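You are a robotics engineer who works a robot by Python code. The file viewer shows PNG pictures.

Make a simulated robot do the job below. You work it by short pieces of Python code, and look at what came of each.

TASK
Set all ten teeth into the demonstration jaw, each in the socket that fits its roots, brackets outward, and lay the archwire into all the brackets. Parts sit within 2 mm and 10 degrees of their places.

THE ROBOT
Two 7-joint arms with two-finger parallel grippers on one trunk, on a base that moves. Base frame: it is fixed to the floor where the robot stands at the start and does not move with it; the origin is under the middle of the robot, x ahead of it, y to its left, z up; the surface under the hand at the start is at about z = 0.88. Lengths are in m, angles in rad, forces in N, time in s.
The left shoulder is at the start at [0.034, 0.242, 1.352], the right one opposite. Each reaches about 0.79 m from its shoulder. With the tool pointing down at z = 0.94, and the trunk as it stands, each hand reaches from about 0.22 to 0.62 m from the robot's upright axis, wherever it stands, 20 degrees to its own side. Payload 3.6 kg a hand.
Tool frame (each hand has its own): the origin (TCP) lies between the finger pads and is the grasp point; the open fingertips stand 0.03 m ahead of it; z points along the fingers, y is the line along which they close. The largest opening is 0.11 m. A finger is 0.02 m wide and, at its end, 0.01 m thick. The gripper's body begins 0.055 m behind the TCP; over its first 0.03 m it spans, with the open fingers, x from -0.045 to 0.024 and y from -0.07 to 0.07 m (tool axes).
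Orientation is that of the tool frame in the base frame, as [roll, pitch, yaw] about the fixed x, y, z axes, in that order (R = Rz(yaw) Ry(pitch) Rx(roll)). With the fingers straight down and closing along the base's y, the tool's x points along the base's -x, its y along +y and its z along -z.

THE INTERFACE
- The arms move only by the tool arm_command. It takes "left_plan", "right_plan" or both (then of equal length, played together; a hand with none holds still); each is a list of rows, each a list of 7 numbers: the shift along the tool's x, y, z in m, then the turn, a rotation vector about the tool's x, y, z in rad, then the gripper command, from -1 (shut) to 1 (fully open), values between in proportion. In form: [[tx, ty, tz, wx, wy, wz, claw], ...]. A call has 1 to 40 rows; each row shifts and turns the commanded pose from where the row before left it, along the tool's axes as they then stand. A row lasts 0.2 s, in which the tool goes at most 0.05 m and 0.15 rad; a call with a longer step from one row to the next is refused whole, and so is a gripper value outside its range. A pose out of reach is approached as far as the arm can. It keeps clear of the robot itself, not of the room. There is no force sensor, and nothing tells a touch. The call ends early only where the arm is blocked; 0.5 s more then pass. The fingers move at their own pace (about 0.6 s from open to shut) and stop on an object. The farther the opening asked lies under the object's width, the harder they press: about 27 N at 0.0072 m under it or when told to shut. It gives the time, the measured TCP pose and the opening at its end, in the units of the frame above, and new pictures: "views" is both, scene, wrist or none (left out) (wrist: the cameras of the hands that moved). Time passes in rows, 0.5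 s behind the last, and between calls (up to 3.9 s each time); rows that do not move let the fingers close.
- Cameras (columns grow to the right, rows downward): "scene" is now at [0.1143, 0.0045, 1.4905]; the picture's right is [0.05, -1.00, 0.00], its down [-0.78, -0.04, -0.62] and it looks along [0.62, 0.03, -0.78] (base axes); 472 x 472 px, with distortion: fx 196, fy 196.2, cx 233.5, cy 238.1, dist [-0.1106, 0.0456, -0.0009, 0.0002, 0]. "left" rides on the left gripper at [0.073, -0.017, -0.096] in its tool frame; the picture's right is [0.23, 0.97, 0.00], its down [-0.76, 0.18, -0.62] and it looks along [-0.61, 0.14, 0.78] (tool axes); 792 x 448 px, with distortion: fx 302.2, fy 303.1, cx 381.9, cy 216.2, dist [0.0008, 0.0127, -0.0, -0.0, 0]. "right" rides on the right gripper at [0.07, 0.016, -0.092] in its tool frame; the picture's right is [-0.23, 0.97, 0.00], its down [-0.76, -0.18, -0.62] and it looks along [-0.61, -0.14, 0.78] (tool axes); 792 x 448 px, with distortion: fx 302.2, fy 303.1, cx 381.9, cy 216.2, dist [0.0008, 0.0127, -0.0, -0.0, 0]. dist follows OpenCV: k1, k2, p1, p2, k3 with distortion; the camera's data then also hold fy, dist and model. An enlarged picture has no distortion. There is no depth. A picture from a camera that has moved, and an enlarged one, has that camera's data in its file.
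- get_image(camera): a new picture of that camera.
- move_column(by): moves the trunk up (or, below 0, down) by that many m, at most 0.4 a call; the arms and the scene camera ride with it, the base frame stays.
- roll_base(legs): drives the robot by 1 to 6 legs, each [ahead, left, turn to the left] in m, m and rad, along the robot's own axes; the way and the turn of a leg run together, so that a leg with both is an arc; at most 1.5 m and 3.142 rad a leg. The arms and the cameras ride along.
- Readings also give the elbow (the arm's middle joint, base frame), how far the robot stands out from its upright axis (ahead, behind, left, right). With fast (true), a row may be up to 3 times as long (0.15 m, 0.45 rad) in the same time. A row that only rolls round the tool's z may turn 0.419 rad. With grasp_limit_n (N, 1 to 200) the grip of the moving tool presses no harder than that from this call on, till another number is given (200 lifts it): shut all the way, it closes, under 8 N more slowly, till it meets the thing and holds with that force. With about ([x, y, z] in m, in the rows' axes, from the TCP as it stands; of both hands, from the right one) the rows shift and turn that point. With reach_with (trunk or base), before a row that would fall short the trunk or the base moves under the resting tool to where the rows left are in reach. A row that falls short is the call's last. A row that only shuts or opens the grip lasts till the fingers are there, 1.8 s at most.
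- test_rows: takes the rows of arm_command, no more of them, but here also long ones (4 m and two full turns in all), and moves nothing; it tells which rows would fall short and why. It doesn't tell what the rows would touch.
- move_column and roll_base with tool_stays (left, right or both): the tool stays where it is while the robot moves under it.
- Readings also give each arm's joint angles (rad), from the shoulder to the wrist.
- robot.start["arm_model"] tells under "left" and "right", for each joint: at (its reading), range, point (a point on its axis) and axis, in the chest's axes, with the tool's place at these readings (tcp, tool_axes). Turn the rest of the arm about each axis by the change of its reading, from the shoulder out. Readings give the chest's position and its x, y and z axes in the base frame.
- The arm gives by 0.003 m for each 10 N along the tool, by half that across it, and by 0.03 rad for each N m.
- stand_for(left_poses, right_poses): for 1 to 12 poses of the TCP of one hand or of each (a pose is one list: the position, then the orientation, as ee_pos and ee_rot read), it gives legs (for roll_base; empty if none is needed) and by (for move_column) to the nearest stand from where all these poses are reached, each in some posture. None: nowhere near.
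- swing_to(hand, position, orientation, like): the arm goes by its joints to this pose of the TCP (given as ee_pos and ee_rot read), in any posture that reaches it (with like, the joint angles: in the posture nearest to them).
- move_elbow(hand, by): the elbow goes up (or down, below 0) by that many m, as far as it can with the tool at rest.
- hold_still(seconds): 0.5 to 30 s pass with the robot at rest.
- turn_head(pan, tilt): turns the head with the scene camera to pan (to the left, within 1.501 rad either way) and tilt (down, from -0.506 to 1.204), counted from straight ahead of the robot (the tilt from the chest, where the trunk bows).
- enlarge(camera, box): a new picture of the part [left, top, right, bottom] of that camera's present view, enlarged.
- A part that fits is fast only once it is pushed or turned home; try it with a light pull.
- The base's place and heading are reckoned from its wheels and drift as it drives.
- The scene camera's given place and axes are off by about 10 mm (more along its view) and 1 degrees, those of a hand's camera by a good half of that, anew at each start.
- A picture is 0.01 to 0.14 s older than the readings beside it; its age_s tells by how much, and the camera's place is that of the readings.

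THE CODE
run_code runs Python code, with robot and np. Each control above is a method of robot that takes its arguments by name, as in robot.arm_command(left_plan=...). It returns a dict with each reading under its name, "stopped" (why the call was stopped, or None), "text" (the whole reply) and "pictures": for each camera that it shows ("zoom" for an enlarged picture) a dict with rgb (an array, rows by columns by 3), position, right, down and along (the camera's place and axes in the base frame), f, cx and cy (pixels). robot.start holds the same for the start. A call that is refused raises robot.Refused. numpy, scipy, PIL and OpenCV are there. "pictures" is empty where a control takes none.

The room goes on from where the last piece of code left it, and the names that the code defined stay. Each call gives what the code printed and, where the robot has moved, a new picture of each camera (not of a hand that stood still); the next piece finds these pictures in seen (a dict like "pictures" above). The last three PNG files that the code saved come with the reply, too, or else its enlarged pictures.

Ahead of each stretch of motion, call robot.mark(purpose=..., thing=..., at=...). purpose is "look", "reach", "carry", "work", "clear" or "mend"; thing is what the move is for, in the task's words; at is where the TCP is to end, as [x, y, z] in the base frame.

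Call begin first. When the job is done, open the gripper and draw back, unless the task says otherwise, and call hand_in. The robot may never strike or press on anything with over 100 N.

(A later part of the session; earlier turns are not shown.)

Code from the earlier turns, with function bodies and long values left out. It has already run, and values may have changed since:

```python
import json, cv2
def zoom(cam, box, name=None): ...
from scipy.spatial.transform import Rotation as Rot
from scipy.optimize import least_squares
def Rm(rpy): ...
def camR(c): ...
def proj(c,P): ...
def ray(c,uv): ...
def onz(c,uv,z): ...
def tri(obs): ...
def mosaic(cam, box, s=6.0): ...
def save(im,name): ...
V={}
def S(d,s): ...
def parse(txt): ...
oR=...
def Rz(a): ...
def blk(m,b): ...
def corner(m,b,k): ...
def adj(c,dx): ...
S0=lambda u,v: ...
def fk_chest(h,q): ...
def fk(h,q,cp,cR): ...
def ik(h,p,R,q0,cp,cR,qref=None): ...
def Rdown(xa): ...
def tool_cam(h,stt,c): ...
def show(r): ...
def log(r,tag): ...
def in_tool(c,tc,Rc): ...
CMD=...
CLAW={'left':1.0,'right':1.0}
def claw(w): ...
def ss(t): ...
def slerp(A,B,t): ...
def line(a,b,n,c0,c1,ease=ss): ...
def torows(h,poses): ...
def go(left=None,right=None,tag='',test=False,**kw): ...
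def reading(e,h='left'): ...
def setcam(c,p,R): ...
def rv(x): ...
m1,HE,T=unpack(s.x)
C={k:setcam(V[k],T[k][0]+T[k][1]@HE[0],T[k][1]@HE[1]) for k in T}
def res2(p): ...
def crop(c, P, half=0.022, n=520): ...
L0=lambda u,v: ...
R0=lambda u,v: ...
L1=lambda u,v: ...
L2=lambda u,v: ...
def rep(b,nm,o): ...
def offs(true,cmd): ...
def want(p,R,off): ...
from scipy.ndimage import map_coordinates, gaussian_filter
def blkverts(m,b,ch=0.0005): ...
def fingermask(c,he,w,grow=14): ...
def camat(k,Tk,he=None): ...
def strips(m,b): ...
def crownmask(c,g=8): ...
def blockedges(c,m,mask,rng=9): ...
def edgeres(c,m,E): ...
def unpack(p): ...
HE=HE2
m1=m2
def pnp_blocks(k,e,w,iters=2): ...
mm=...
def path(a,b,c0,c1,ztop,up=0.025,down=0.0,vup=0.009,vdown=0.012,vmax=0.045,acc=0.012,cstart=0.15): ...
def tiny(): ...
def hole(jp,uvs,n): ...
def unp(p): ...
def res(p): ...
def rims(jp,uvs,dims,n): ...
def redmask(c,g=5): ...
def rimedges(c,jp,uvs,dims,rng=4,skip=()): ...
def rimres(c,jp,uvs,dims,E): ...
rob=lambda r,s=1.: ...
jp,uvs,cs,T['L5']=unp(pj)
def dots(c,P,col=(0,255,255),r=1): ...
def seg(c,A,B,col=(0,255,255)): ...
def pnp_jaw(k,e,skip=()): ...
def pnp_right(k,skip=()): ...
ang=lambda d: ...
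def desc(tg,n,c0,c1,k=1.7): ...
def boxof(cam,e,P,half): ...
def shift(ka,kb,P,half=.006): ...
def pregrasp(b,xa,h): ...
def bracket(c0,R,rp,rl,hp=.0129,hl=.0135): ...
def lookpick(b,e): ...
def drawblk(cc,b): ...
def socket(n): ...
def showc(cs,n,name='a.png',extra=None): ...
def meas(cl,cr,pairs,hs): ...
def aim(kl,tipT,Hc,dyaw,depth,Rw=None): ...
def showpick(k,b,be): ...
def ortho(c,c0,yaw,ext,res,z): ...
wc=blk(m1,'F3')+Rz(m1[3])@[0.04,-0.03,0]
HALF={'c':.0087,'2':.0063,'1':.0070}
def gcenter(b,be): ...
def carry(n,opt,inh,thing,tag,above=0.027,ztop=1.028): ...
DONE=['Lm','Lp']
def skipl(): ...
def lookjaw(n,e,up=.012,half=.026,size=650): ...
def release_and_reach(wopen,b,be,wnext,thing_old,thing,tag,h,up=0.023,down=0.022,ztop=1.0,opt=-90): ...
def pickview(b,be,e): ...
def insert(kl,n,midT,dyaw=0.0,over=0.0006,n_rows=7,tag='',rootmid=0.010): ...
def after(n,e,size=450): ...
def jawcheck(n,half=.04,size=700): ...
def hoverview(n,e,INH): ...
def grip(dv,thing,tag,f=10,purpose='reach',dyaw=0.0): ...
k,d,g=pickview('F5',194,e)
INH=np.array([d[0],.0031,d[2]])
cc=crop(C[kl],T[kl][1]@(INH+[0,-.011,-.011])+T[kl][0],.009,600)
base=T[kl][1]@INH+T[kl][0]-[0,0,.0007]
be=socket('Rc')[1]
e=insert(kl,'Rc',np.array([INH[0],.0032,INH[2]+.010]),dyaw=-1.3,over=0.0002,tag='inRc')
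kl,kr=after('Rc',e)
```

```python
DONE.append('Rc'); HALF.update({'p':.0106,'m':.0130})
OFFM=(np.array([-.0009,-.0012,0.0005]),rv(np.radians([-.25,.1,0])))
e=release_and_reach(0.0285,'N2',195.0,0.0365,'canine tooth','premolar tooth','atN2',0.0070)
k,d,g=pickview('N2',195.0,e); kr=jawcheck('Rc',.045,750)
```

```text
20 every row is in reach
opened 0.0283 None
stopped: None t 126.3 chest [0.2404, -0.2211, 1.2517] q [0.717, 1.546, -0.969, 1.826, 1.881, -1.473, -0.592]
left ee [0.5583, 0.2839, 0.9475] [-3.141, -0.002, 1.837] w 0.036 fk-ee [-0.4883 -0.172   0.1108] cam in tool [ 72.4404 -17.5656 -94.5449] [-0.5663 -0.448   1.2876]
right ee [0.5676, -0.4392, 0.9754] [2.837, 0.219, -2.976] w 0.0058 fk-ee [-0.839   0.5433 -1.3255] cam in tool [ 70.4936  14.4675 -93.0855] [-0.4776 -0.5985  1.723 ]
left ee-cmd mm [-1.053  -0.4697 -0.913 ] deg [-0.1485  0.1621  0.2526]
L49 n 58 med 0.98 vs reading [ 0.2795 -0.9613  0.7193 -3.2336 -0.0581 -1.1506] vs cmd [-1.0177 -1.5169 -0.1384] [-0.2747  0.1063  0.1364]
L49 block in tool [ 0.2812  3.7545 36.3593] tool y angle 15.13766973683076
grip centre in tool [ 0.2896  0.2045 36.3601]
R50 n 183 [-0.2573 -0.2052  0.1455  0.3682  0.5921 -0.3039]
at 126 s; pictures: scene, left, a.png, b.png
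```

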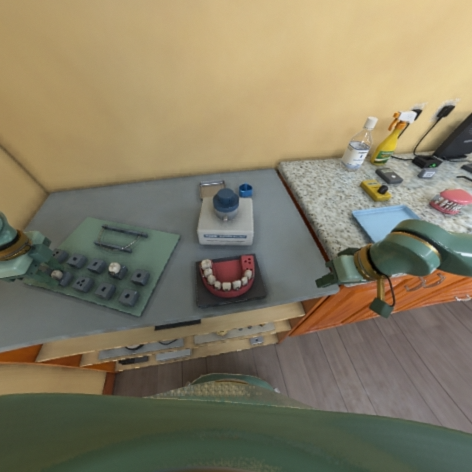

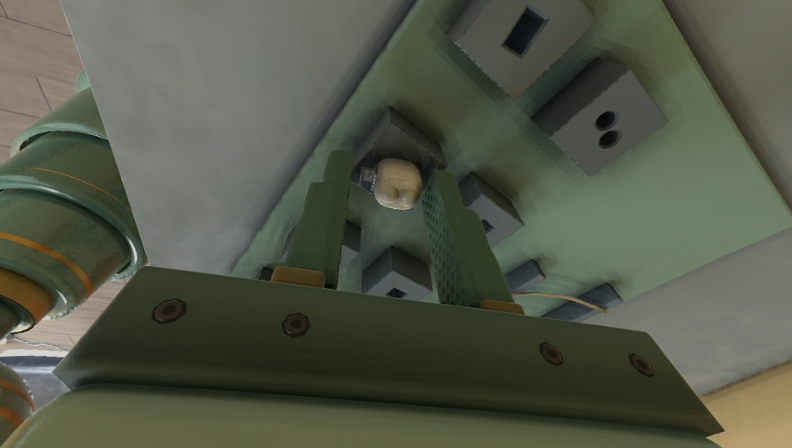

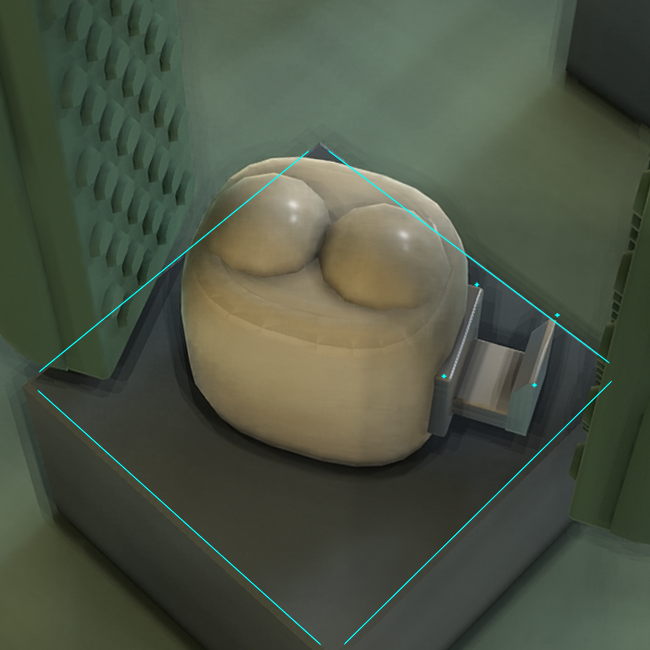

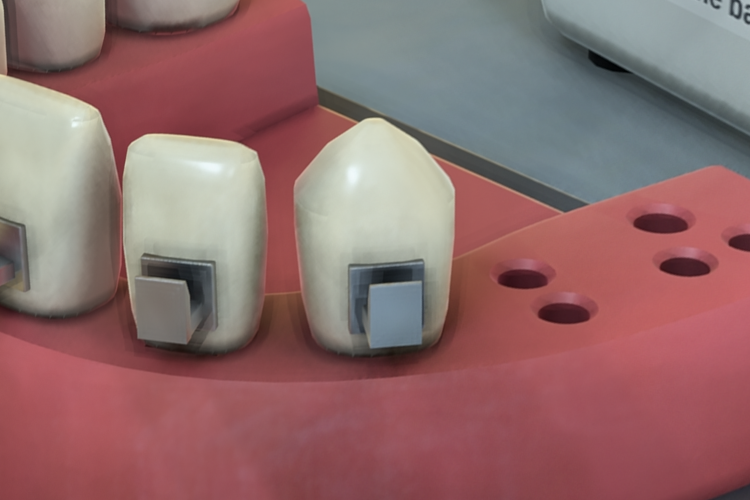

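```python
e=grip([-.0007,.0002,0],'premolar tooth','gripN2',dyaw=-0.7)
k,d,g=pickview('N2',194.5,e)
assert 0.0265<e['left_width']<0.030
INH=np.array([d[0],.0033,d[2]])
e=carry('Rp',-90,INH,'premolar tooth','hoverRp',above=0.026,ztop=1.034)
kl,kr,cl,cr=hoverview('Rp',e,INH)
```

```text
stopped: None t 128.2 chest [0.2403, -0.2211, 1.2517] q [0.717, 1.543, -0.969, 1.822, 1.881, -1.478, -0.604]
left ee [0.5588, 0.2838, 0.9472] [-3.139, -0.003, 1.822] w 0.0278 fk-ee [-1.0842  0.5698 -0.3079] cam in tool [ 72.4229 -16.6305 -95.3404] [-0.5676 -0.4496  1.2864]
right ee [0.5675, -0.4393, 0.9754] [2.837, 0.219, -2.976] w 0.0058 fk-ee [-0.839   0.6083 -1.3255] cam in tool [ 70.3812  14.5384 -93.037 ] [-0.4776 -0.5985  1.7231]
left ee-cmd mm [-0.9274  0.0547 -1.211 ] deg [-0.1191  0.2894  0.0937]
L51 n 33 med 0.79 vs reading [ 0.7289 -0.5885  0.5299 -0.3157 -2.2542  1.3545] vs cmd [-0.7405 -0.2489 -0.835 ] [-0.0423  0.1408  0.1918]
L51 block in tool [-0.2816  2.9422 35.6615] tool y angle 14.49025558378583
grip centre in tool [-0.282  -0.6077 35.6606]
20 every row is in reach
stopped: None t 132.8 chest [0.2397, -0.2224, 1.2531] q [1.33, 0.117, -1.429, 1.62, 1.937, -2.073, 2.103]
left ee [0.6174, -0.2529, 0.9835] [3.139, 0.006, 3.087] w 0.0279 fk-ee [-0.9821 -1.008   1.5287] cam in tool [ 71.1677 -15.6914 -95.1697] [-0.5671 -0.4504  1.2865]
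right ee [0.5676, -0.4394, 0.9753] [2.837, 0.219, -2.976] w 0.0058 fk-ee [-1.0038 -0.8854 -0.3917] cam in tool [ 70.3812  14.5384 -93.037 ] [-0.4776 -0.5984  1.7232]
left ee-cmd mm [-1.8947 -0.0589  0.6281] deg [ 0.0288 -0.2018  0.1276]
L52 n 62 med 0.5 vs reading [ 0.3593  0.7527 -0.6794  2.3662  2.179  -2.5292] vs cmd [-2.0265  0.1898  0.7131] [ 0.1022 -0.0693 -0.0104]
R52 n 173 [-0.0929 -0.3424  0.0114  0.1017  0.5525 -0.6002]
tip-socket [-0.8215  1.3878  5.5259] px [[285.1506 371.5939]] [[285.2228 426.2406]]
at 133 s; pictures: scene, left, a.png
```

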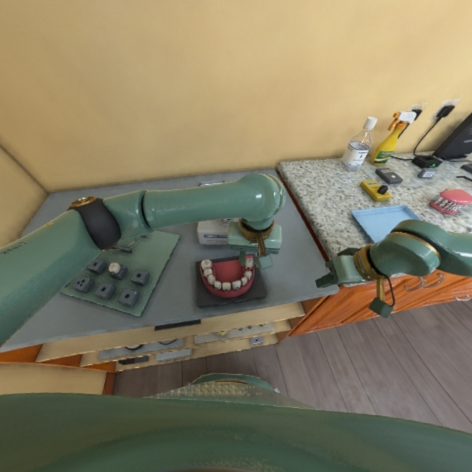

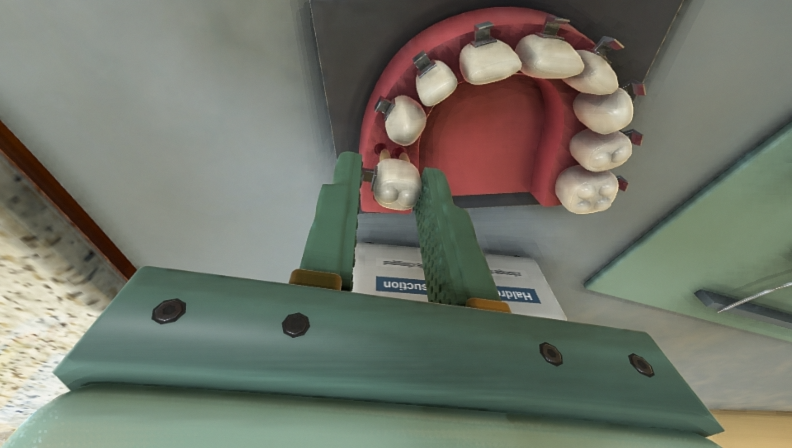

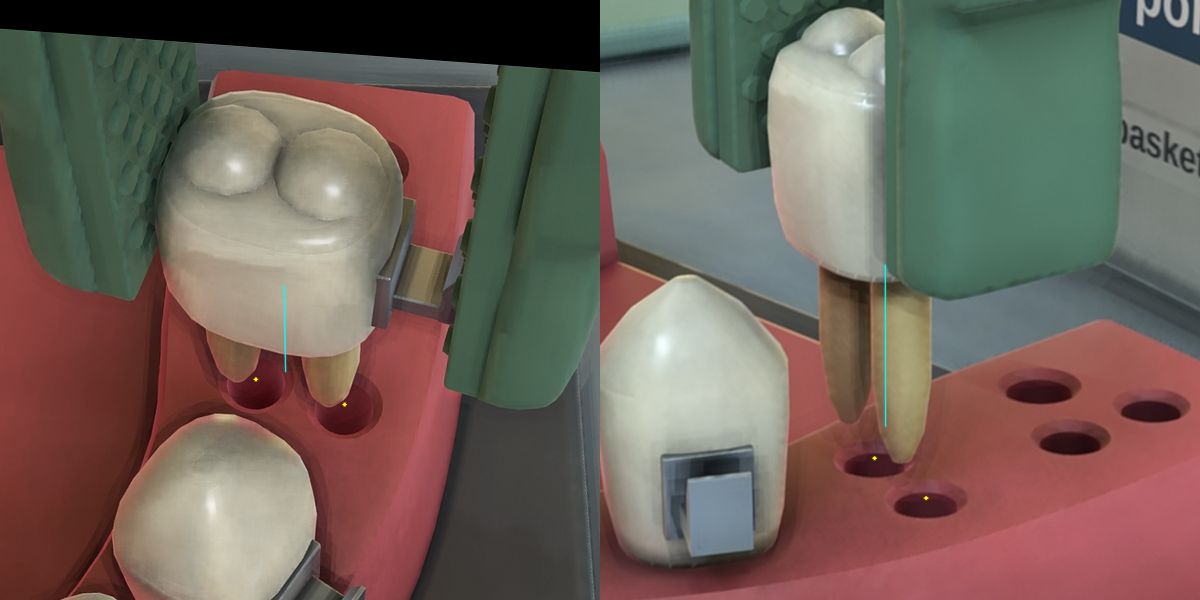

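```python
tips,H=meas(cl,cr,[((330,395),(303,458)),((236,370),(249,418))],['Rp_b','Rp_p'])
dy=ang(H[0]-H[1])-ang(tips[0]-tips[1]); tipT=(tips-T[kl][0])@T[kl][1]; print(dy,tipT*1e3)
assert abs(dy)<4
e=insert(kl,'Rp',tipT.mean(0)+[.0001,0,-.010],dyaw=dy*0.8,over=0.0006,tag='inRp'); kl,kr=after('Rp',e)
```

```text
err 0.2868623762657771
err 0.2575717644023311
tip-hole [[-1.7059  1.342   4.4942]
 [-1.8818  1.6257  4.5349]]
-1.0388798453592472 [[ 0.615  -1.9694 56.6728]
 [ 0.7815  8.6442 56.6713]]
move [  1.8805  -1.4607 -25.1117]
stopped: None t 134.4 chest [0.2393, -0.2224, 1.2531] q [1.276, 0.105, -1.435, 1.571, 1.862, -2.039, 2.033]
left ee [0.6213, -0.2546, 0.958] [3.138, 0.001, 3.076] w 0.0278 fk-ee [-1.3264 -0.7372  2.1423] cam in tool [ 73.3523 -16.6103 -94.7337] [-0.569  -0.4527  1.2868]
right ee [0.5673, -0.4394, 0.9755] [2.837, 0.219, -2.976] w 0.0058 fk-ee [-0.9835 -0.8257 -0.4733] cam in tool [ 70.4029  14.5091 -92.9439] [-0.4779 -0.5986  1.723 ]
left ee-cmd mm [ 0.1248 -0.2982  0.2398] deg [0.104  0.0813 0.3285]
L53 n 63 med 0.17 vs reading [ 0.1247  0.6018  0.4047  2.3674  2.4132 -1.2628] vs cmd [-0.4136 -0.0651  1.7156] [0.2226 0.1655 0.1984]
R53 n 9 [0. 0. 0. 0. 0. 0.]
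socket in tool [ 2.2204  3.454  37.086 ] yaw -0.48340551112829644
at 134 s; pictures: scene, left, a.png
```

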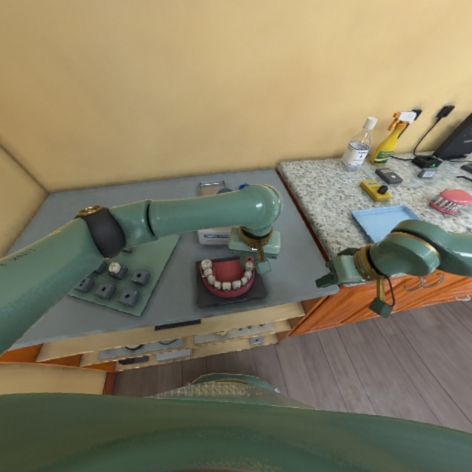

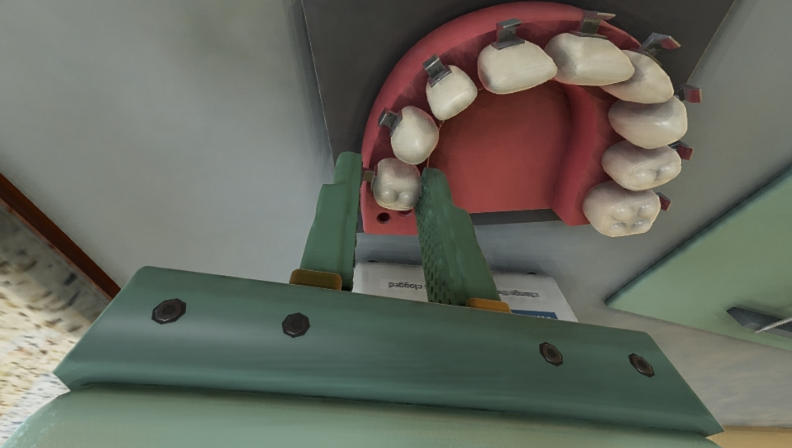

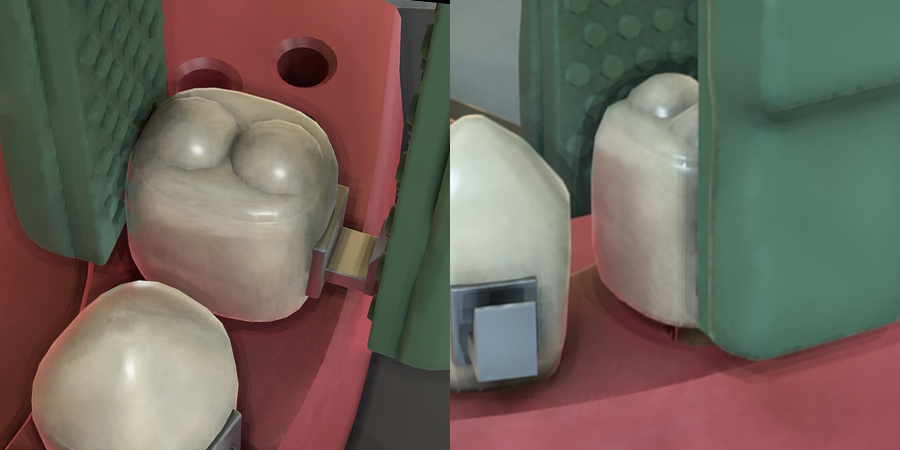

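```python
p,R=CMD['left']; q=p+R@[.001,0,.0011]; r=robot.arm_command(left_plan=torows('left',[(q,R,-1)])); CMD['left']=(q,R); print(r['left_ee_pos'],r['chest position'])
DONE.append('Rp')
e=release_and_reach(0.0325,'F4',181.0,0.041,'premolar tooth','molar tooth','atF4',0.0072)
k,d,g=pickview('F4',181.0,e); kr=jawcheck('Rp',.045,750)
V['W4']=mosaic('left',[480,0,792,280]); C['W4']=camat('W4',T[k])
```

```text
[0.6206, -0.2555, 0.9585] [0.2397, -0.2224, 1.2531]
19 every row is in reach
opened 0.0342 None
stopped: None t 140.4 chest [0.2406, -0.2217, 1.2518] q [0.674, 1.124, -0.749, 2.018, 1.843, -1.995, -0.183]
left ee [0.5953, 0.1262, 0.9485] [-3.139, -0.003, 1.589] w 0.0411 fk-ee [-0.7469  0.2199  0.202 ] cam in tool [ 74.0765 -15.605  -94.7381] [-0.5663 -0.45    1.2901]
right ee [0.5676, -0.4393, 0.9753] [2.837, 0.219, -2.976] w 0.0058 fk-ee [-0.1777 -0.049  -0.6667] cam in tool [ 70.3812  14.5384 -93.037 ] [-0.4775 -0.5984  1.7231]
left ee-cmd mm [ 0.8585 -0.9864 -0.113 ] deg [-0.0808  0.2515  0.0437]
L54 n 61 med 0.87 vs reading [ 0.0932  0.0501  1.3646 -2.1978  1.2214  0.6288] vs cmd [ 0.5783 -0.8264  1.3525] [-0.1713  0.3086  0.0583]
L54 block in tool [-0.406   2.2027 38.0439] tool y angle 1.0587156348101485
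grip centre in tool [-0.4025 -1.3472 38.0567]
R55 n 95 [-0.1053 -0.0815 -0.0299  0.076   0.0395 -0.0656]
at 140 s; pictures: scene, left, a.png, b.png
```

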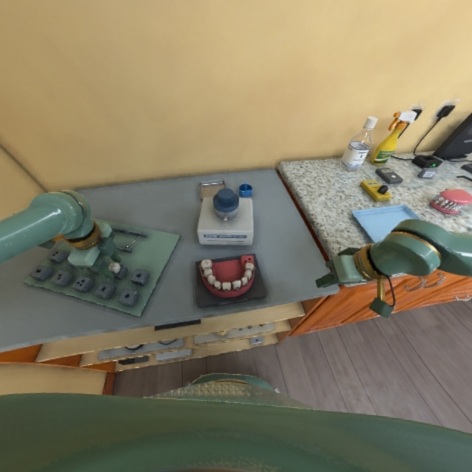

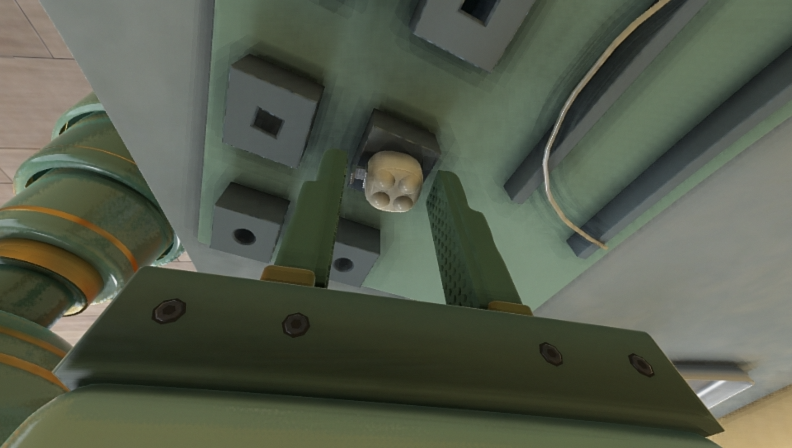

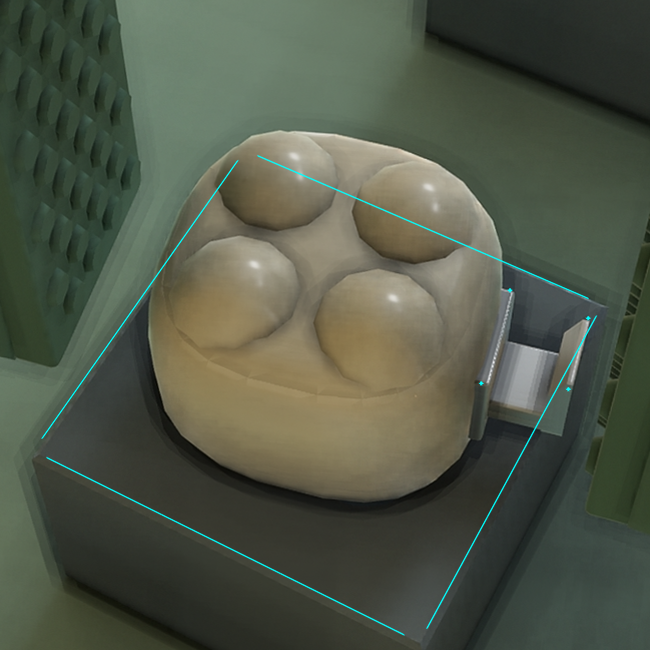

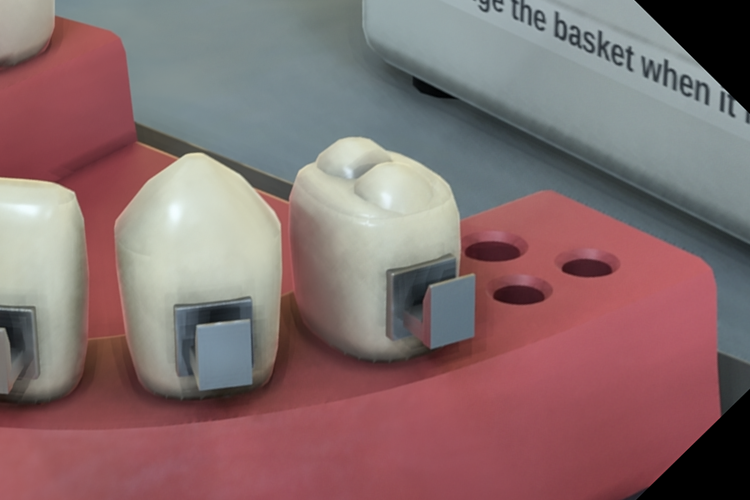

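```python
e=grip([-.0005,-.0012,.0007],'molar tooth','gripF4')
k,d,g=pickview('F4',181.0,e)
assert 0.031<e['left_width']<0.0345
INH=np.array([d[0],.0044,d[2]])
OFFJ=(np.array([-.001,-.0003,0.0010]),rv(np.radians([.1,.1,-.1])))
e=carry('Rm',-90,INH,'molar tooth','hoverRm',above=0.0275,ztop=1.034)
kl,kr,cl,cr=hoverview('Rm',e,INH)
```

```text
stopped: None t 141.9 chest [0.2404, -0.2217, 1.2518] q [0.66, 1.133, -0.742, 2.032, 1.829, -1.974, -0.192]
left ee [0.5929, 0.1252, 0.949] [3.136, -0.001, 1.587] w 0.0329 fk-ee [-0.5168  0.4874 -0.6335] cam in tool [ 74.2746 -16.282  -92.7183] [-0.568  -0.451   1.2898]
right ee [0.5674, -0.4394, 0.9754] [2.837, 0.219, -2.976] w 0.0058 fk-ee [-0.1288  0.0404 -0.6965] cam in tool [ 70.3812  14.5384 -93.037 ] [-0.4778 -0.5985  1.723 ]
left ee-cmd mm [-0.3516 -1.4686  1.0913] deg [-0.1873 -0.2193 -0.0724]
L56 n 72 med 1.06 vs reading [ 0.1445  0.1405 -0.4842 -1.8768  0.1858  2.0894] vs cmd [-0.4655 -1.0844  0.2903] [-0.3266 -0.2657 -0.0145]
L56 block in tool [ 0.4426  4.0813 36.311 ] tool y angle 0.9842771525384842
grip centre in tool [ 0.4419  0.5315 36.2885]
19 every row is in reach
stopped: None t 146.1 chest [0.2418, -0.2218, 1.2521] q [1.382, 0.108, -1.456, 1.508, 1.937, -1.995, 2.131]
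left ee [0.6467, -0.2514, 0.9863] [-3.138, 0.006, -3.039] w 0.0329 fk-ee [ 0.9787  0.3416 -0.5428] cam in tool [ 72.2927 -15.7607 -95.0795] [-0.5663 -0.4482  1.2871]
right ee [0.5677, -0.4396, 0.9753] [2.837, 0.219, -2.976] w 0.0058 fk-ee [ 0.7498  0.0476 -1.5643] cam in tool [ 70.3812  14.5384 -93.037 ] [-0.4778 -0.5982  1.7232]
left ee-cmd mm [ 0.4766 -0.7203  1.0786] deg [-0.0701 -0.2627  0.1116]
L57 n 81 med 0.25 vs reading [-1.4678  0.0192 -0.3569  2.744   3.6894 -0.5728] vs cmd [-0.5018 -0.5304  0.4503] [ 0.104  -0.0538  0.0583]
R57 n 93 [-0.0653 -0.1743 -0.0316 -0.0725  0.0891 -0.3656]
tip-socket [ 0.6373 -0.2283  6.9456] px [[303.9658 355.9914]] [[305.8198 417.2897]]
at 146 s; pictures: scene, left, a.png
```

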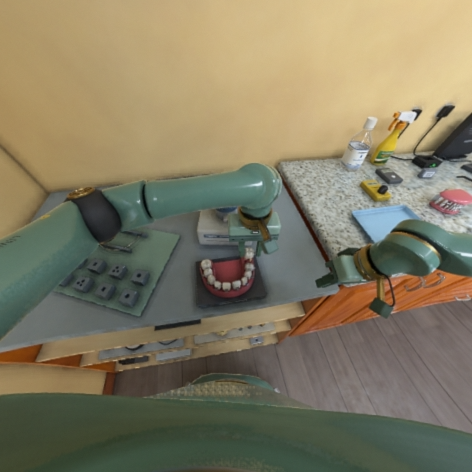

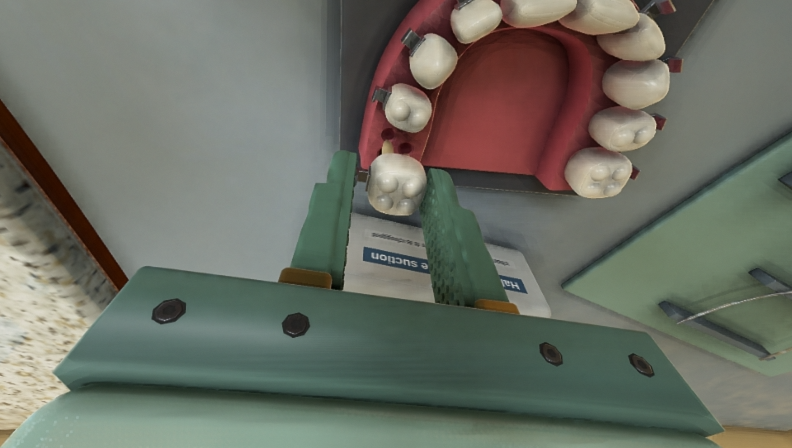

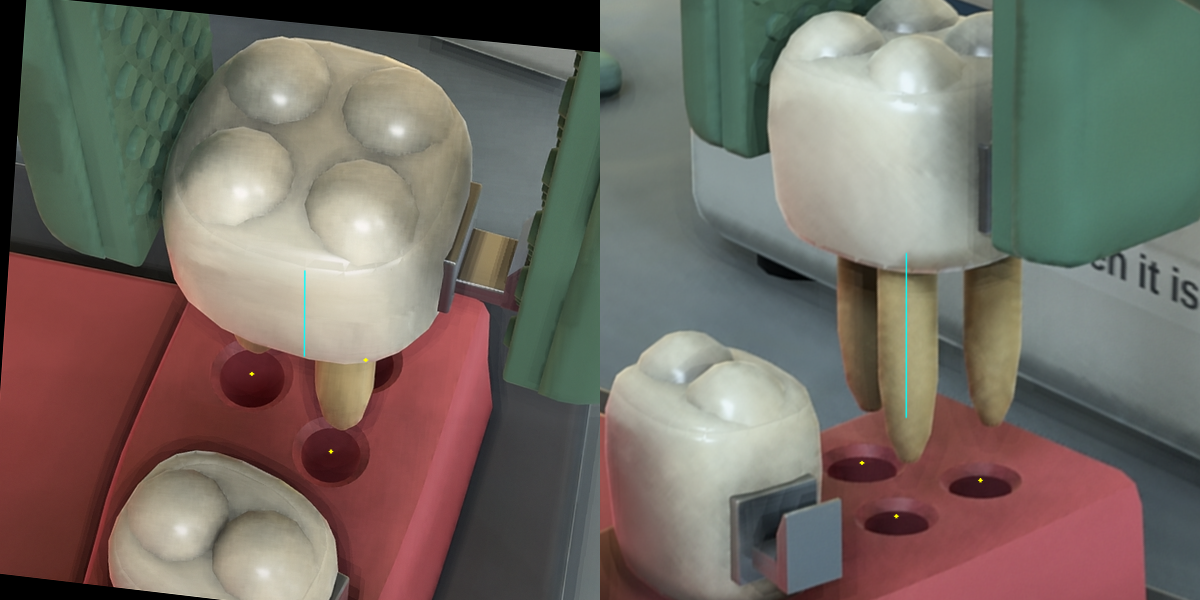

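```python
tips,H=meas(cl,cr,[((343,419),(309,457)),((256,342),(270,407))],['Rm_a','Rm_p'])
dy=ang(H[0]-H[1])-ang(tips[0]-tips[1]); print(dy)
cen_=socket('Rm')[0]+(tips-H).mean(0); midT=T[kl][1].T@(cen_+[-.0001,0,.010]-T[kl][0]); print(midT*1e3)
assert abs(dy)<4
e=insert(kl,'Rm',midT,dyaw=dy*0.8,over=0.0020,tag='inRm',n_rows=8); kl,kr=after('Rm',e)
```

```text
err 0.13243184362043153
err 0.01662510831289459
tip-hole [[ 1.1553 -0.7436  6.4642]
 [ 0.8965 -0.3053  6.1644]]
-1.7528395693083212
[ 0.1608  4.0749 46.9484]
move [ -1.0245   0.5141 -28.3095]
stopped: None t 148.0 chest [0.2419, -0.2217, 1.2521] q [1.323, 0.106, -1.468, 1.489, 1.857, -1.953, 2.072]
left ee [0.6454, -0.2506, 0.9584] [-3.138, 0.006, -3.061] w 0.0329 fk-ee [ 0.5834 -0.0534 -0.4393] cam in tool [ 72.4831 -15.4082 -94.6819] [-0.5666 -0.4498  1.2877]
right ee [0.5677, -0.4395, 0.9753] [2.837, 0.219, -2.976] w 0.0058 fk-ee [ 0.8718  0.0581 -1.5178] cam in tool [ 70.3812  14.5384 -93.037 ] [-0.4776 -0.5982  1.7232]
left ee-cmd mm [ 0.2012 -0.4344  1.488 ] deg [-0.0748 -0.2585  0.2534]
Traceback (most recent call last):
  File "code27", line 9, in pnp_jaw
    d=least_squares(f,d,x_scale=.001).x
      ~~~~~~~~~~~~~^^^^^^^^^^^^^^^^^^
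  File "code27", line 8, in <lambda>
    f=lambda d:np.r_[rob(rimres(camat(k,(rd[0]+d[:3],rv(d[3:])@rd[1])),jp,uvs,dims,Ek),rng/4),(d-d0)[:3]/.0007,(d-d0)[3:]/.002]
                         ~~~~~~^^^^^^^^^^^^^^^^^^^^^^^^^^^^^^^^^^^^^^^^^^^^^^^^^^^^^^^
  File "code26", line 35, in rimres
    return ((proj(c,[PP[n][i] for n,i,_,_ in E])-np.array([e[2] for e in E]))*np.array([e[3] for e in E])).sum(1)
             ~~~~^^^^^^^^^^^^^^^^^^^^^^^^^^^^^^^
  File "code4", line 10, in proj
    P=np.atleast_2d(P); q=(P-c['position'])@camR(c)
                           ~^~~~~~~~~~~~~~
ValueError: operands could not be broadcast together with shapes (1,0) (3,)
at 148 s; pictures: scene, left, 976_zoom.png, 977_zoom.png, 978_zoom.png
```

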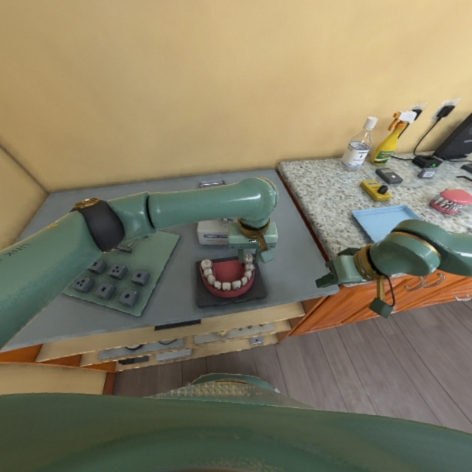

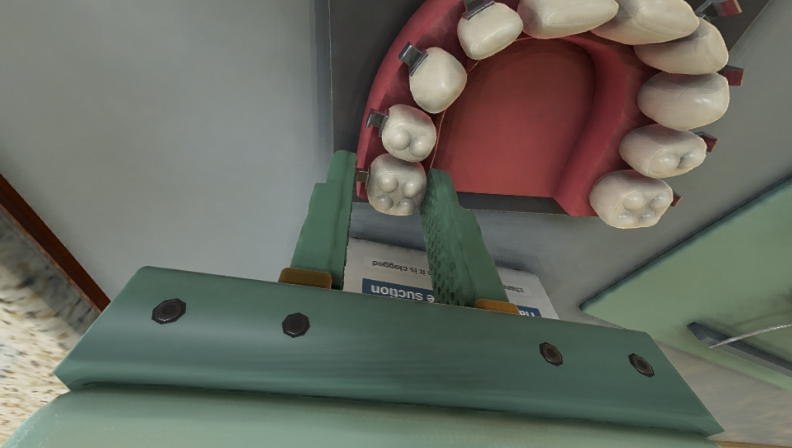

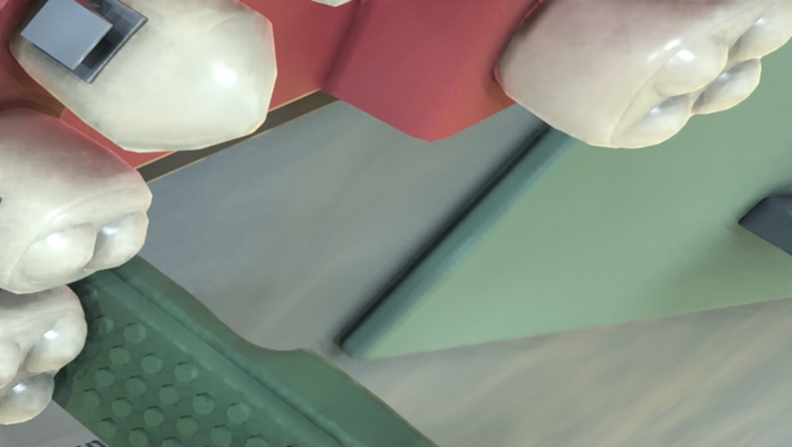

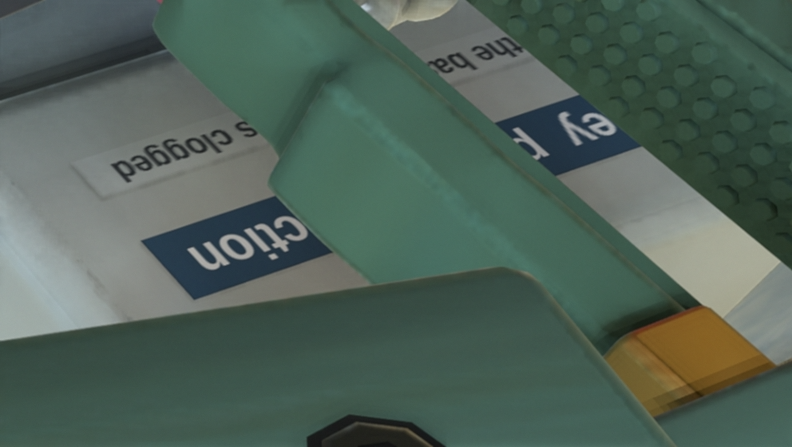

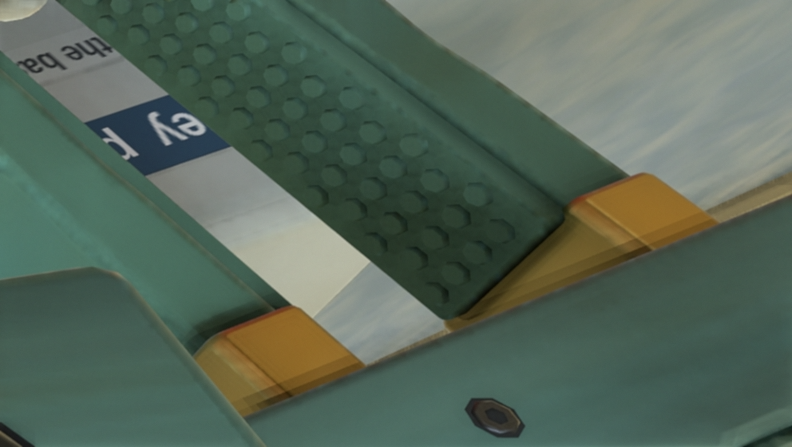

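```python
WR=0.0011
WV=np.array([(0,10.4),(1.4,18.4),(8,35.4),(12.8,43),(25.6,55.4),(32.4,59.8),(50,68),(58.2,70.2),(76,73.9),(94,76)])*1e-3
def wirepts(WV,step=.003):
    Pl=np.vstack([WV[::-1]*[1,-1],WV]); P=[];Tn=[]
    for i,(a,b) in enumerate(zip(Pl[:-1],Pl[1:])):
        n=NSEG[i]
        for t in(np.arange(n)+.5)/n: P.append(a+(b-a)*t); Tn.append((b-a)/np.linalg.norm(b-a))
    return np.c_[P,np.zeros(len(P))],np.c_[Tn,np.zeros(len(P))]
_P=np.vstack([WV[::-1]*[1,-1],WV]); NSEG=[max(2,int(np.linalg.norm(b-a)/.003)) for a,b in zip(_P[:-1],_P[1:])]
def wireedges(c,W,WV,rng,mask=None,thr=0.06):
    im=gaussian_filter(c['rgb'].astype(np.float32),(.8,.8,0)); lum=np.log(im.mean(2)+15); g=np.log(im[...,0]+15)*2.5-np.log(im[...,1]+15)*1.5; Hh,Ww=g.shape
    P,Tn=wirepts(WV); P=P@W[1].T+W[0]; Tn=Tn@W[1].T; out=[]
    for i in range(len(P)):
        v=P[i]-c['position']
        if v@c['along']<.03: continue
        nn=np.cross(v,Tn[i]); nn/=np.linalg.norm(nn); u=proj(c,[P[i],P[i]+Tn[i]*1e-3,P[i]+nn*WR]); t=u[1]-u[0]; t/=np.linalg.norm(t); nrm=np.array([t[1],-t[0]]); hw=abs((u[2]-u[0])@nrm)
        ts=np.arange(-rng-hw-6,rng+hw+6,.5); Q=u[0]+np.arange(-4,5,2)[:,None,None]*t+ts[None,:,None]*nrm
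        if Q.min()<3 or Q[...,0].max()>Ww-3 or Q[...,1].max()>Hh-3 or (im[Q[...,1].astype(int),Q[...,0].astype(int)].sum(-1)<4).any(): continue
        if mask is not None and mask[Q[...,1].astype(int),Q[...,0].astype(int)].any(): continue
        d=gaussian_filter(np.gradient(map_coordinates(g,[Q[...,1],Q[...,0]],order=1).mean(0),ts),1.5); s_=np.arange(-rng,rng+.01,.25)
        a,b=np.interp(s_-hw,ts,d),-np.interp(s_+hw,ts,d); sc=np.sqrt(np.maximum(a,0)*np.maximum(b,0)); k=np.argmax(sc)
        if sc[k]>thr/4 and 0<k<len(s_)-1: out.append((i,u[0]+s_[k]*nrm,nrm))
    return out
def wireres(c,W,WV,E):
    if not E: return np.zeros(0)
    P,_=wirepts(WV); P=P@W[1].T+W[0]
    return ((proj(c,P[[e[0] for e in E]])-np.array([e[1] for e in E]))*np.array([e[2] for e in E])).sum(1)
C['R0']=adj(V['R0'],least_squares(lambda d:(proj(adj(V['R0'],d),[corner(mm,*kk) for kk in oR])-np.array(list(oR.values()))).ravel(),np.zeros(6),x_scale=.01).x)
ap=wc+Rz(m1[3])@[-.02+212*.0002,-.1+652*.0002,0]; pw_=np.r_[ap[:2],.9017,m1[3],WV.ravel(),np.zeros(12)]
WK={'L0':.1098,'L1':.0701,'W1':.029,'W2':.028,'W3':.032,'W4':.041}
def unw(p):
    cs={k:(adj(C[k],np.r_[p[24+3*(i-2):27+3*(i-2)],0,0,0]) if i>=2 else C[k]) for i,k in enumerate(WK)}; return (p[:3],Rz(p[3])),p[4:24].reshape(10,2),cs
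for rng in[16,8,4]:
    W,WVn,cs=unw(pw_); EW={k:wireedges(cs[k],W,WVn,rng,fingermask(cs[k],HE,WK[k],4)) for k in WK}
    def f(p):
        W,WVn,cs=unw(p); return np.concatenate([rob(wireres(cs[k],W,WVn,EW[k]),max(1,rng/5)) for k in WK]+[(WVn-WV).ravel()/.0005,[WVn[0,0]/1e-5],p[24:]/.0004])
    pw_=least_squares(f,pw_,x_scale=.001,max_nfev=10).x
W0,WV2,cs=unw(pw_); print(W0[0],np.degrees(pw_[3]),WV2.T*1e3,pw_[24:]*1e3)
for k in WK: print(k,len(EW[k]),np.median(np.abs(wireres(cs[k],W0,WV2,EW[k]))))
# incisor profile from side views
cc=crop(C['R35'],socket('L1')[0]+[0,0,.014],.02,500); c2=crop(C['L47'],socket('L1')[0]+[0,0,.014],.02,500); c3=crop(C['R45'],socket('R1')[0]+[0,0,.014],.02,500)
for c_,n in[(cc,'L1'),(c2,'L1'),(c3,'R1')]:
    c0,be=socket(n); Rb=Rz(np.radians(be))
    for h in[.024,.027]: dots(c_,c0+np.array([[0,t,h] for t in(-.007,0,.007)])@Rb.T,r=2,col=(0,255,255) if h<.025 else(255,0,0))
    dots(c_,bracket(c0,Rb,.0086,.0145),r=2,col=(255,255,0))
save(np.hstack([cc['rgb'],c2['rgb'],c3['rgb']]),'a.png')
```

```text
[0.669  0.1895 0.9053] -9.780913709880757 [[ 0.0002  1.4425  7.7993 12.4228 25.304  32.3555 50.1334 58.1011 76.177  94.0726]
 [10.145  18.6911 35.7351 42.7612 55.0669 59.5398 67.6359 69.6882 73.1894 75.4518]] [ 0.031   0.0902  0.19    1.3314 -0.0175  0.2816  0.3944 -0.3782  0.2072  0.8034 -0.3266  0.1758]
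L0 80 0.21554780321560058
L1 18 0.37289465149621015
W1 33 0.4578975278788828
W2 47 0.4559717900798288
W3 16 0.3519315359378099
W4 48 0.3415029994158915
at 148 s; pictures: a.png
```

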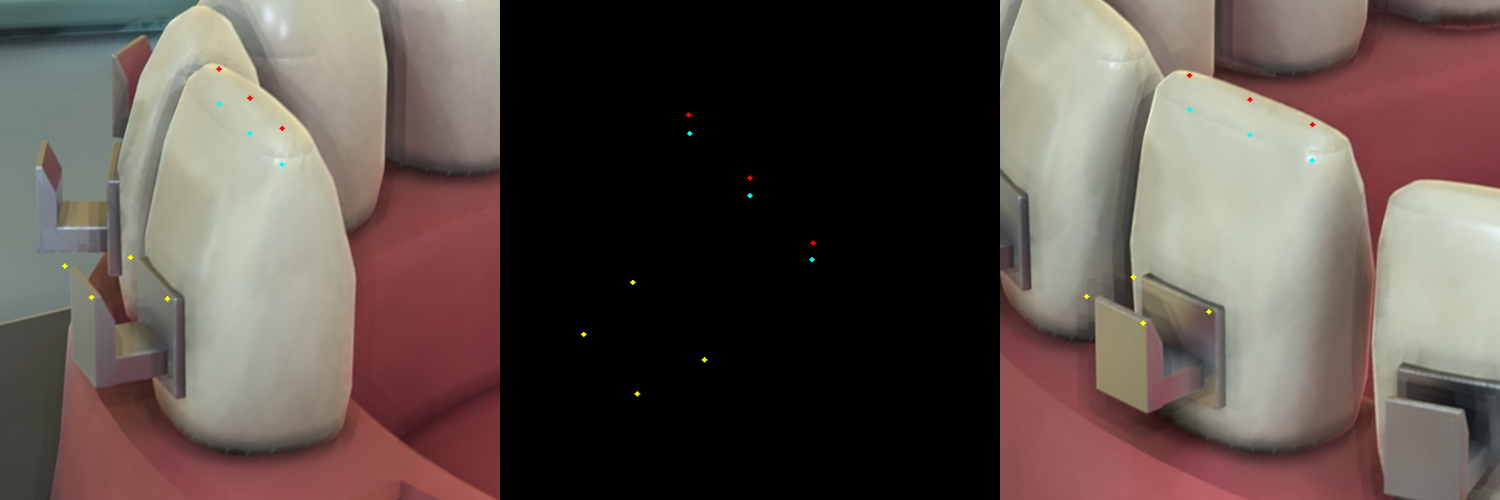

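```python
def Rx(a): return rv(np.array([np.radians(a),0,0]))
def Ry(a): return rv(np.array([0,np.radians(a),0]))
AL=40.0; xaW=np.degrees(pw_[3])+90
RW=Rdown(xaW)@Rx(-AL); dW=0.0025
OFFM=(np.array([-.0007,-.001,0.0003]),rv(np.radians([-.2,.1,0])))
preW=want(W0[0]-RW@[0,0,0.03+0.006],RW,OFFM)
plW=path(CMD['left'],preW,claw(0.0375),claw(0.010),1.005,up=0.022,down=0.02,vup=0.012,vdown=0.01); print(len(plW),go(plW,test=True)['text'])
WJ=(jp[:3]+Rz(jp[3])@[-.0108,0,.0093],Rz(jp[3]))
RinW=W0[1].T@RW; pinW=-RinW@np.array([0,0,.03-dW])
def toolfor(Wp,WR_): return (Wp+WR_@pinW,WR_@RinW)
gW=toolfor(*W0); hov=toolfor(WJ[0]+[0,0,.035],WJ[1]@Ry(8)); fin=toolfor(WJ[0]+[0,0,.0177],WJ[1]@Ry(12))
print(robot.test_rows(left_plan=[[*(a[1].T@(b[0]-a[0])),*Rot.from_matrix(a[1].T@b[1]).as_rotvec(),-1] for a,b in zip([CMD['left'],plW[5][:2],plW[12][:2],gW,(gW[0]+[0,0,.08],gW[1]),hov],[plW[5][:2],plW[12][:2],gW,(gW[0]+[0,0,.08],gW[1]),hov,fin])])['text'])
cp=np.array(e['chest position']); cR=np.array(e['chest axes']).T; q=np.array([0.67,1.1,-.75,2.0,1.84,-2.0,-.2])
for nm,P_ in[('grasp',gW),('hov',hov),('fin',fin)]:
    q,er=ik('left',P_[0],P_[1],q,cp,cR); pts=fk('left',q,cp,cR)[2]; print(nm,P_[0],q,round(er,3),'elbow',pts[3],'wrist',pts[5])
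tiny()
```

```text
21 every row is in reach
left hand would fall short: row 5 (row 5: the arm would meet the robot's body; short by 0.02 m and 0.017 rad; another posture of the arm reaches the last pose; with reach_with the robot looks for a place from which the rows are in reach)
grasp [0.6516 0.1925 0.9264] [ 0.3394  1.4311 -0.7612  1.9829  0.9133 -0.6438 -0.7022] 0.001 elbow [0.2946 0.3263 1.1943] wrist [0.5313 0.2132 1.0719]
hov [ 0.5376 -0.2127  0.99  ] [ 0.0183 -0.3514 -0.8496  2.1916  0.1434 -2.4772 -0.0527] 0.001 elbow [ 0.2581 -0.1079  0.9645] wrist [ 0.4394 -0.2348  1.1511]
fin [ 0.5392 -0.2124  0.9737] [ 0.0233 -0.3514 -0.8012  2.1596  0.2309 -2.5044 -0.0238] 0.0 elbow [ 0.2605 -0.107   0.9641] wrist [ 0.4522 -0.2319  1.1414]
at 148 s; pictures: scene, t.png
```

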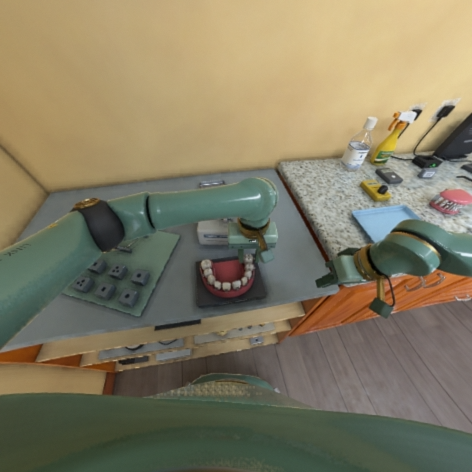

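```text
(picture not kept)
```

```python
def chain(ps):
    ps=[CMD['left']]+ps; return [[float(x) for x in(*(a[1].T@(b[0]-a[0])),*Rot.from_matrix(a[1].T@b[1]).as_rotvec(),-1)] for a,b in zip(ps[:-1],ps[1:])]
for AL in[35,30,25,20]:
    RW=Rdown(xaW)@Rx(-AL); RinW=W0[1].T@RW; pinW=-RinW@np.array([0,0,.03-dW])
    preW=want(W0[0]-RW@[0,0,0.036],RW,OFFM); plW=path(CMD['left'],preW,0,0,1.005,up=0.022,down=0.02)
    gW=toolfor(*W0); hov=toolfor(WJ[0]+[0,0,.035],WJ[1]@Ry(8)); fin=toolfor(WJ[0]+[0,0,.0177],WJ[1]@Ry(12))
    t_=robot.test_rows(left_plan=chain([plW[5][:2],plW[9][:2],plW[13][:2],gW,(gW[0]+[0,0,.08],gW[1]),hov,fin,(fin[0]+[-.01,0,.05],fin[1])]))
    print(AL,t_['text'],[k for k in t_ if k not in('text','stopped','pictures')])
    q=np.array([1.15,.26,-1.3,2.0,2.0,-2.3,1.08]); q,er=ik('left',fin[0],fin[1],q,cp,cR); pts=fk('left',q,cp,cR)[2]; print('  ',q,round(er,3),'elbow',pts[3],'wrist',pts[5])
tiny()
```

```text
35 every row is in reach ['every row is in reach']
   [ 1.2392  0.185  -1.5915  2.1411  1.7723 -2.4755  1.4561] 0.0 elbow [0.5438 0.05   1.121 ] wrist [ 0.4689 -0.2282  1.1496]
30 every row is in reach ['every row is in reach']
   [ 1.2134  0.2081 -1.5241  2.1156  1.8059 -2.4314  1.3651] 0.0 elbow [0.5405 0.0572 1.1158] wrist [ 0.4862 -0.2243  1.1562]
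25 every row is in reach ['every row is in reach']
   [ 1.1922  0.2262 -1.4641  2.0834  1.8482 -2.3918  1.2821] 0.0 elbow [0.5377 0.063  1.1118] wrist [ 0.5041 -0.2203  1.1613]
20 every row is in reach ['every row is in reach']
   [ 1.1742  0.2402 -1.4107  2.045   1.8974 -2.358   1.2062] 0.0 elbow [0.5353 0.0675 1.1085] wrist [ 0.5223 -0.2162  1.1647]
at 148 s; pictures: scene, t.png
```

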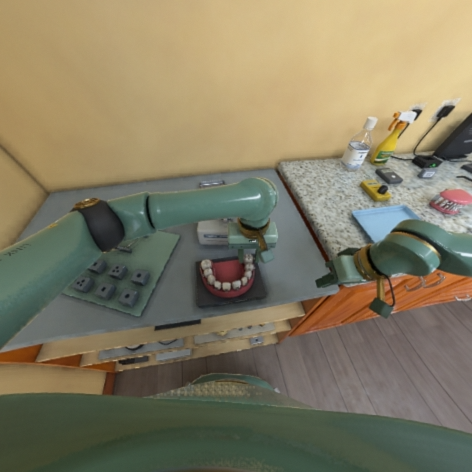

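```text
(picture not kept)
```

```python
AL=34.0; dW=0.0022
RW=Rdown(xaW)@Rx(-AL)
preW=want(W0[0]-RW@[0,0,0.036],RW,OFFM)
w=claw(0.0375); pl=path(CMD['left'],preW,w,claw(0.010),1.005,up=0.022,down=0.02,vup=0.012,vdown=0.01); t_=go(pl,test=True)['text']; print(len(pl),t_); assert t_.startswith('every')
robot.mark(purpose='clear',thing='molar tooth',at=[float(x) for x in CMD['left'][0]+[0,0,.022]])
r=robot.arm_command(left_plan=[[0,0,0,0,0,0,w]]); CLAW['left']=w; print(r['left_width']); assert r['left_width']>.036
robot.mark(purpose='reach',thing='archwire',at=[float(x) for x in W0[0]-RW@[0,0,0.03-dW]])
e=go(pl,None,'preW'); DONE.append('Rm')
V['RJ']=mosaic('right',[500,15,792,215]); C['RJ']=setcam(V['RJ'],C['R57']['position'],camR(C['R57']))
cc=crop(C['RJ'],jp[:3]+Rz(jp[3])@[.035,0,.01],.095,1400); save(cc['rgb'][400:1050],'b.png')
V['LW1']=mosaic('left',[200,0,700,280]); save(cv2.resize(V['LW1']['rgb'],None,fx=.45,fy=.45,interpolation=cv2.INTER_AREA),'a.png')
```

```text
21 every row is in reach
0.038
stopped: None t 153.1 chest [0.2401, -0.2216, 1.2547] q [0.744, 1.45, -1.126, 1.979, 1.117, -0.766, -0.752]
left ee [0.6492, 0.1938, 0.9349] [2.551, -0.001, 1.408] w 0.0099 fk-ee [-0.7434  0.0437  0.8074] cam in tool [ 74.3871 -17.3514 -94.4941] [-0.568  -0.4502  1.2896]
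right ee [0.5676, -0.4392, 0.9754] [2.837, 0.219, -2.976] w 0.0058 fk-ee [-0.2891  0.2949  1.0188] cam in tool [ 70.3812  14.5384 -93.037 ] [-0.4776 -0.5985  1.723 ]
left ee-cmd mm [-0.6746 -0.126   0.0344] deg [-0.1171  0.249   0.4538]
at 153 s; pictures: scene, left, b.png, a.png
```

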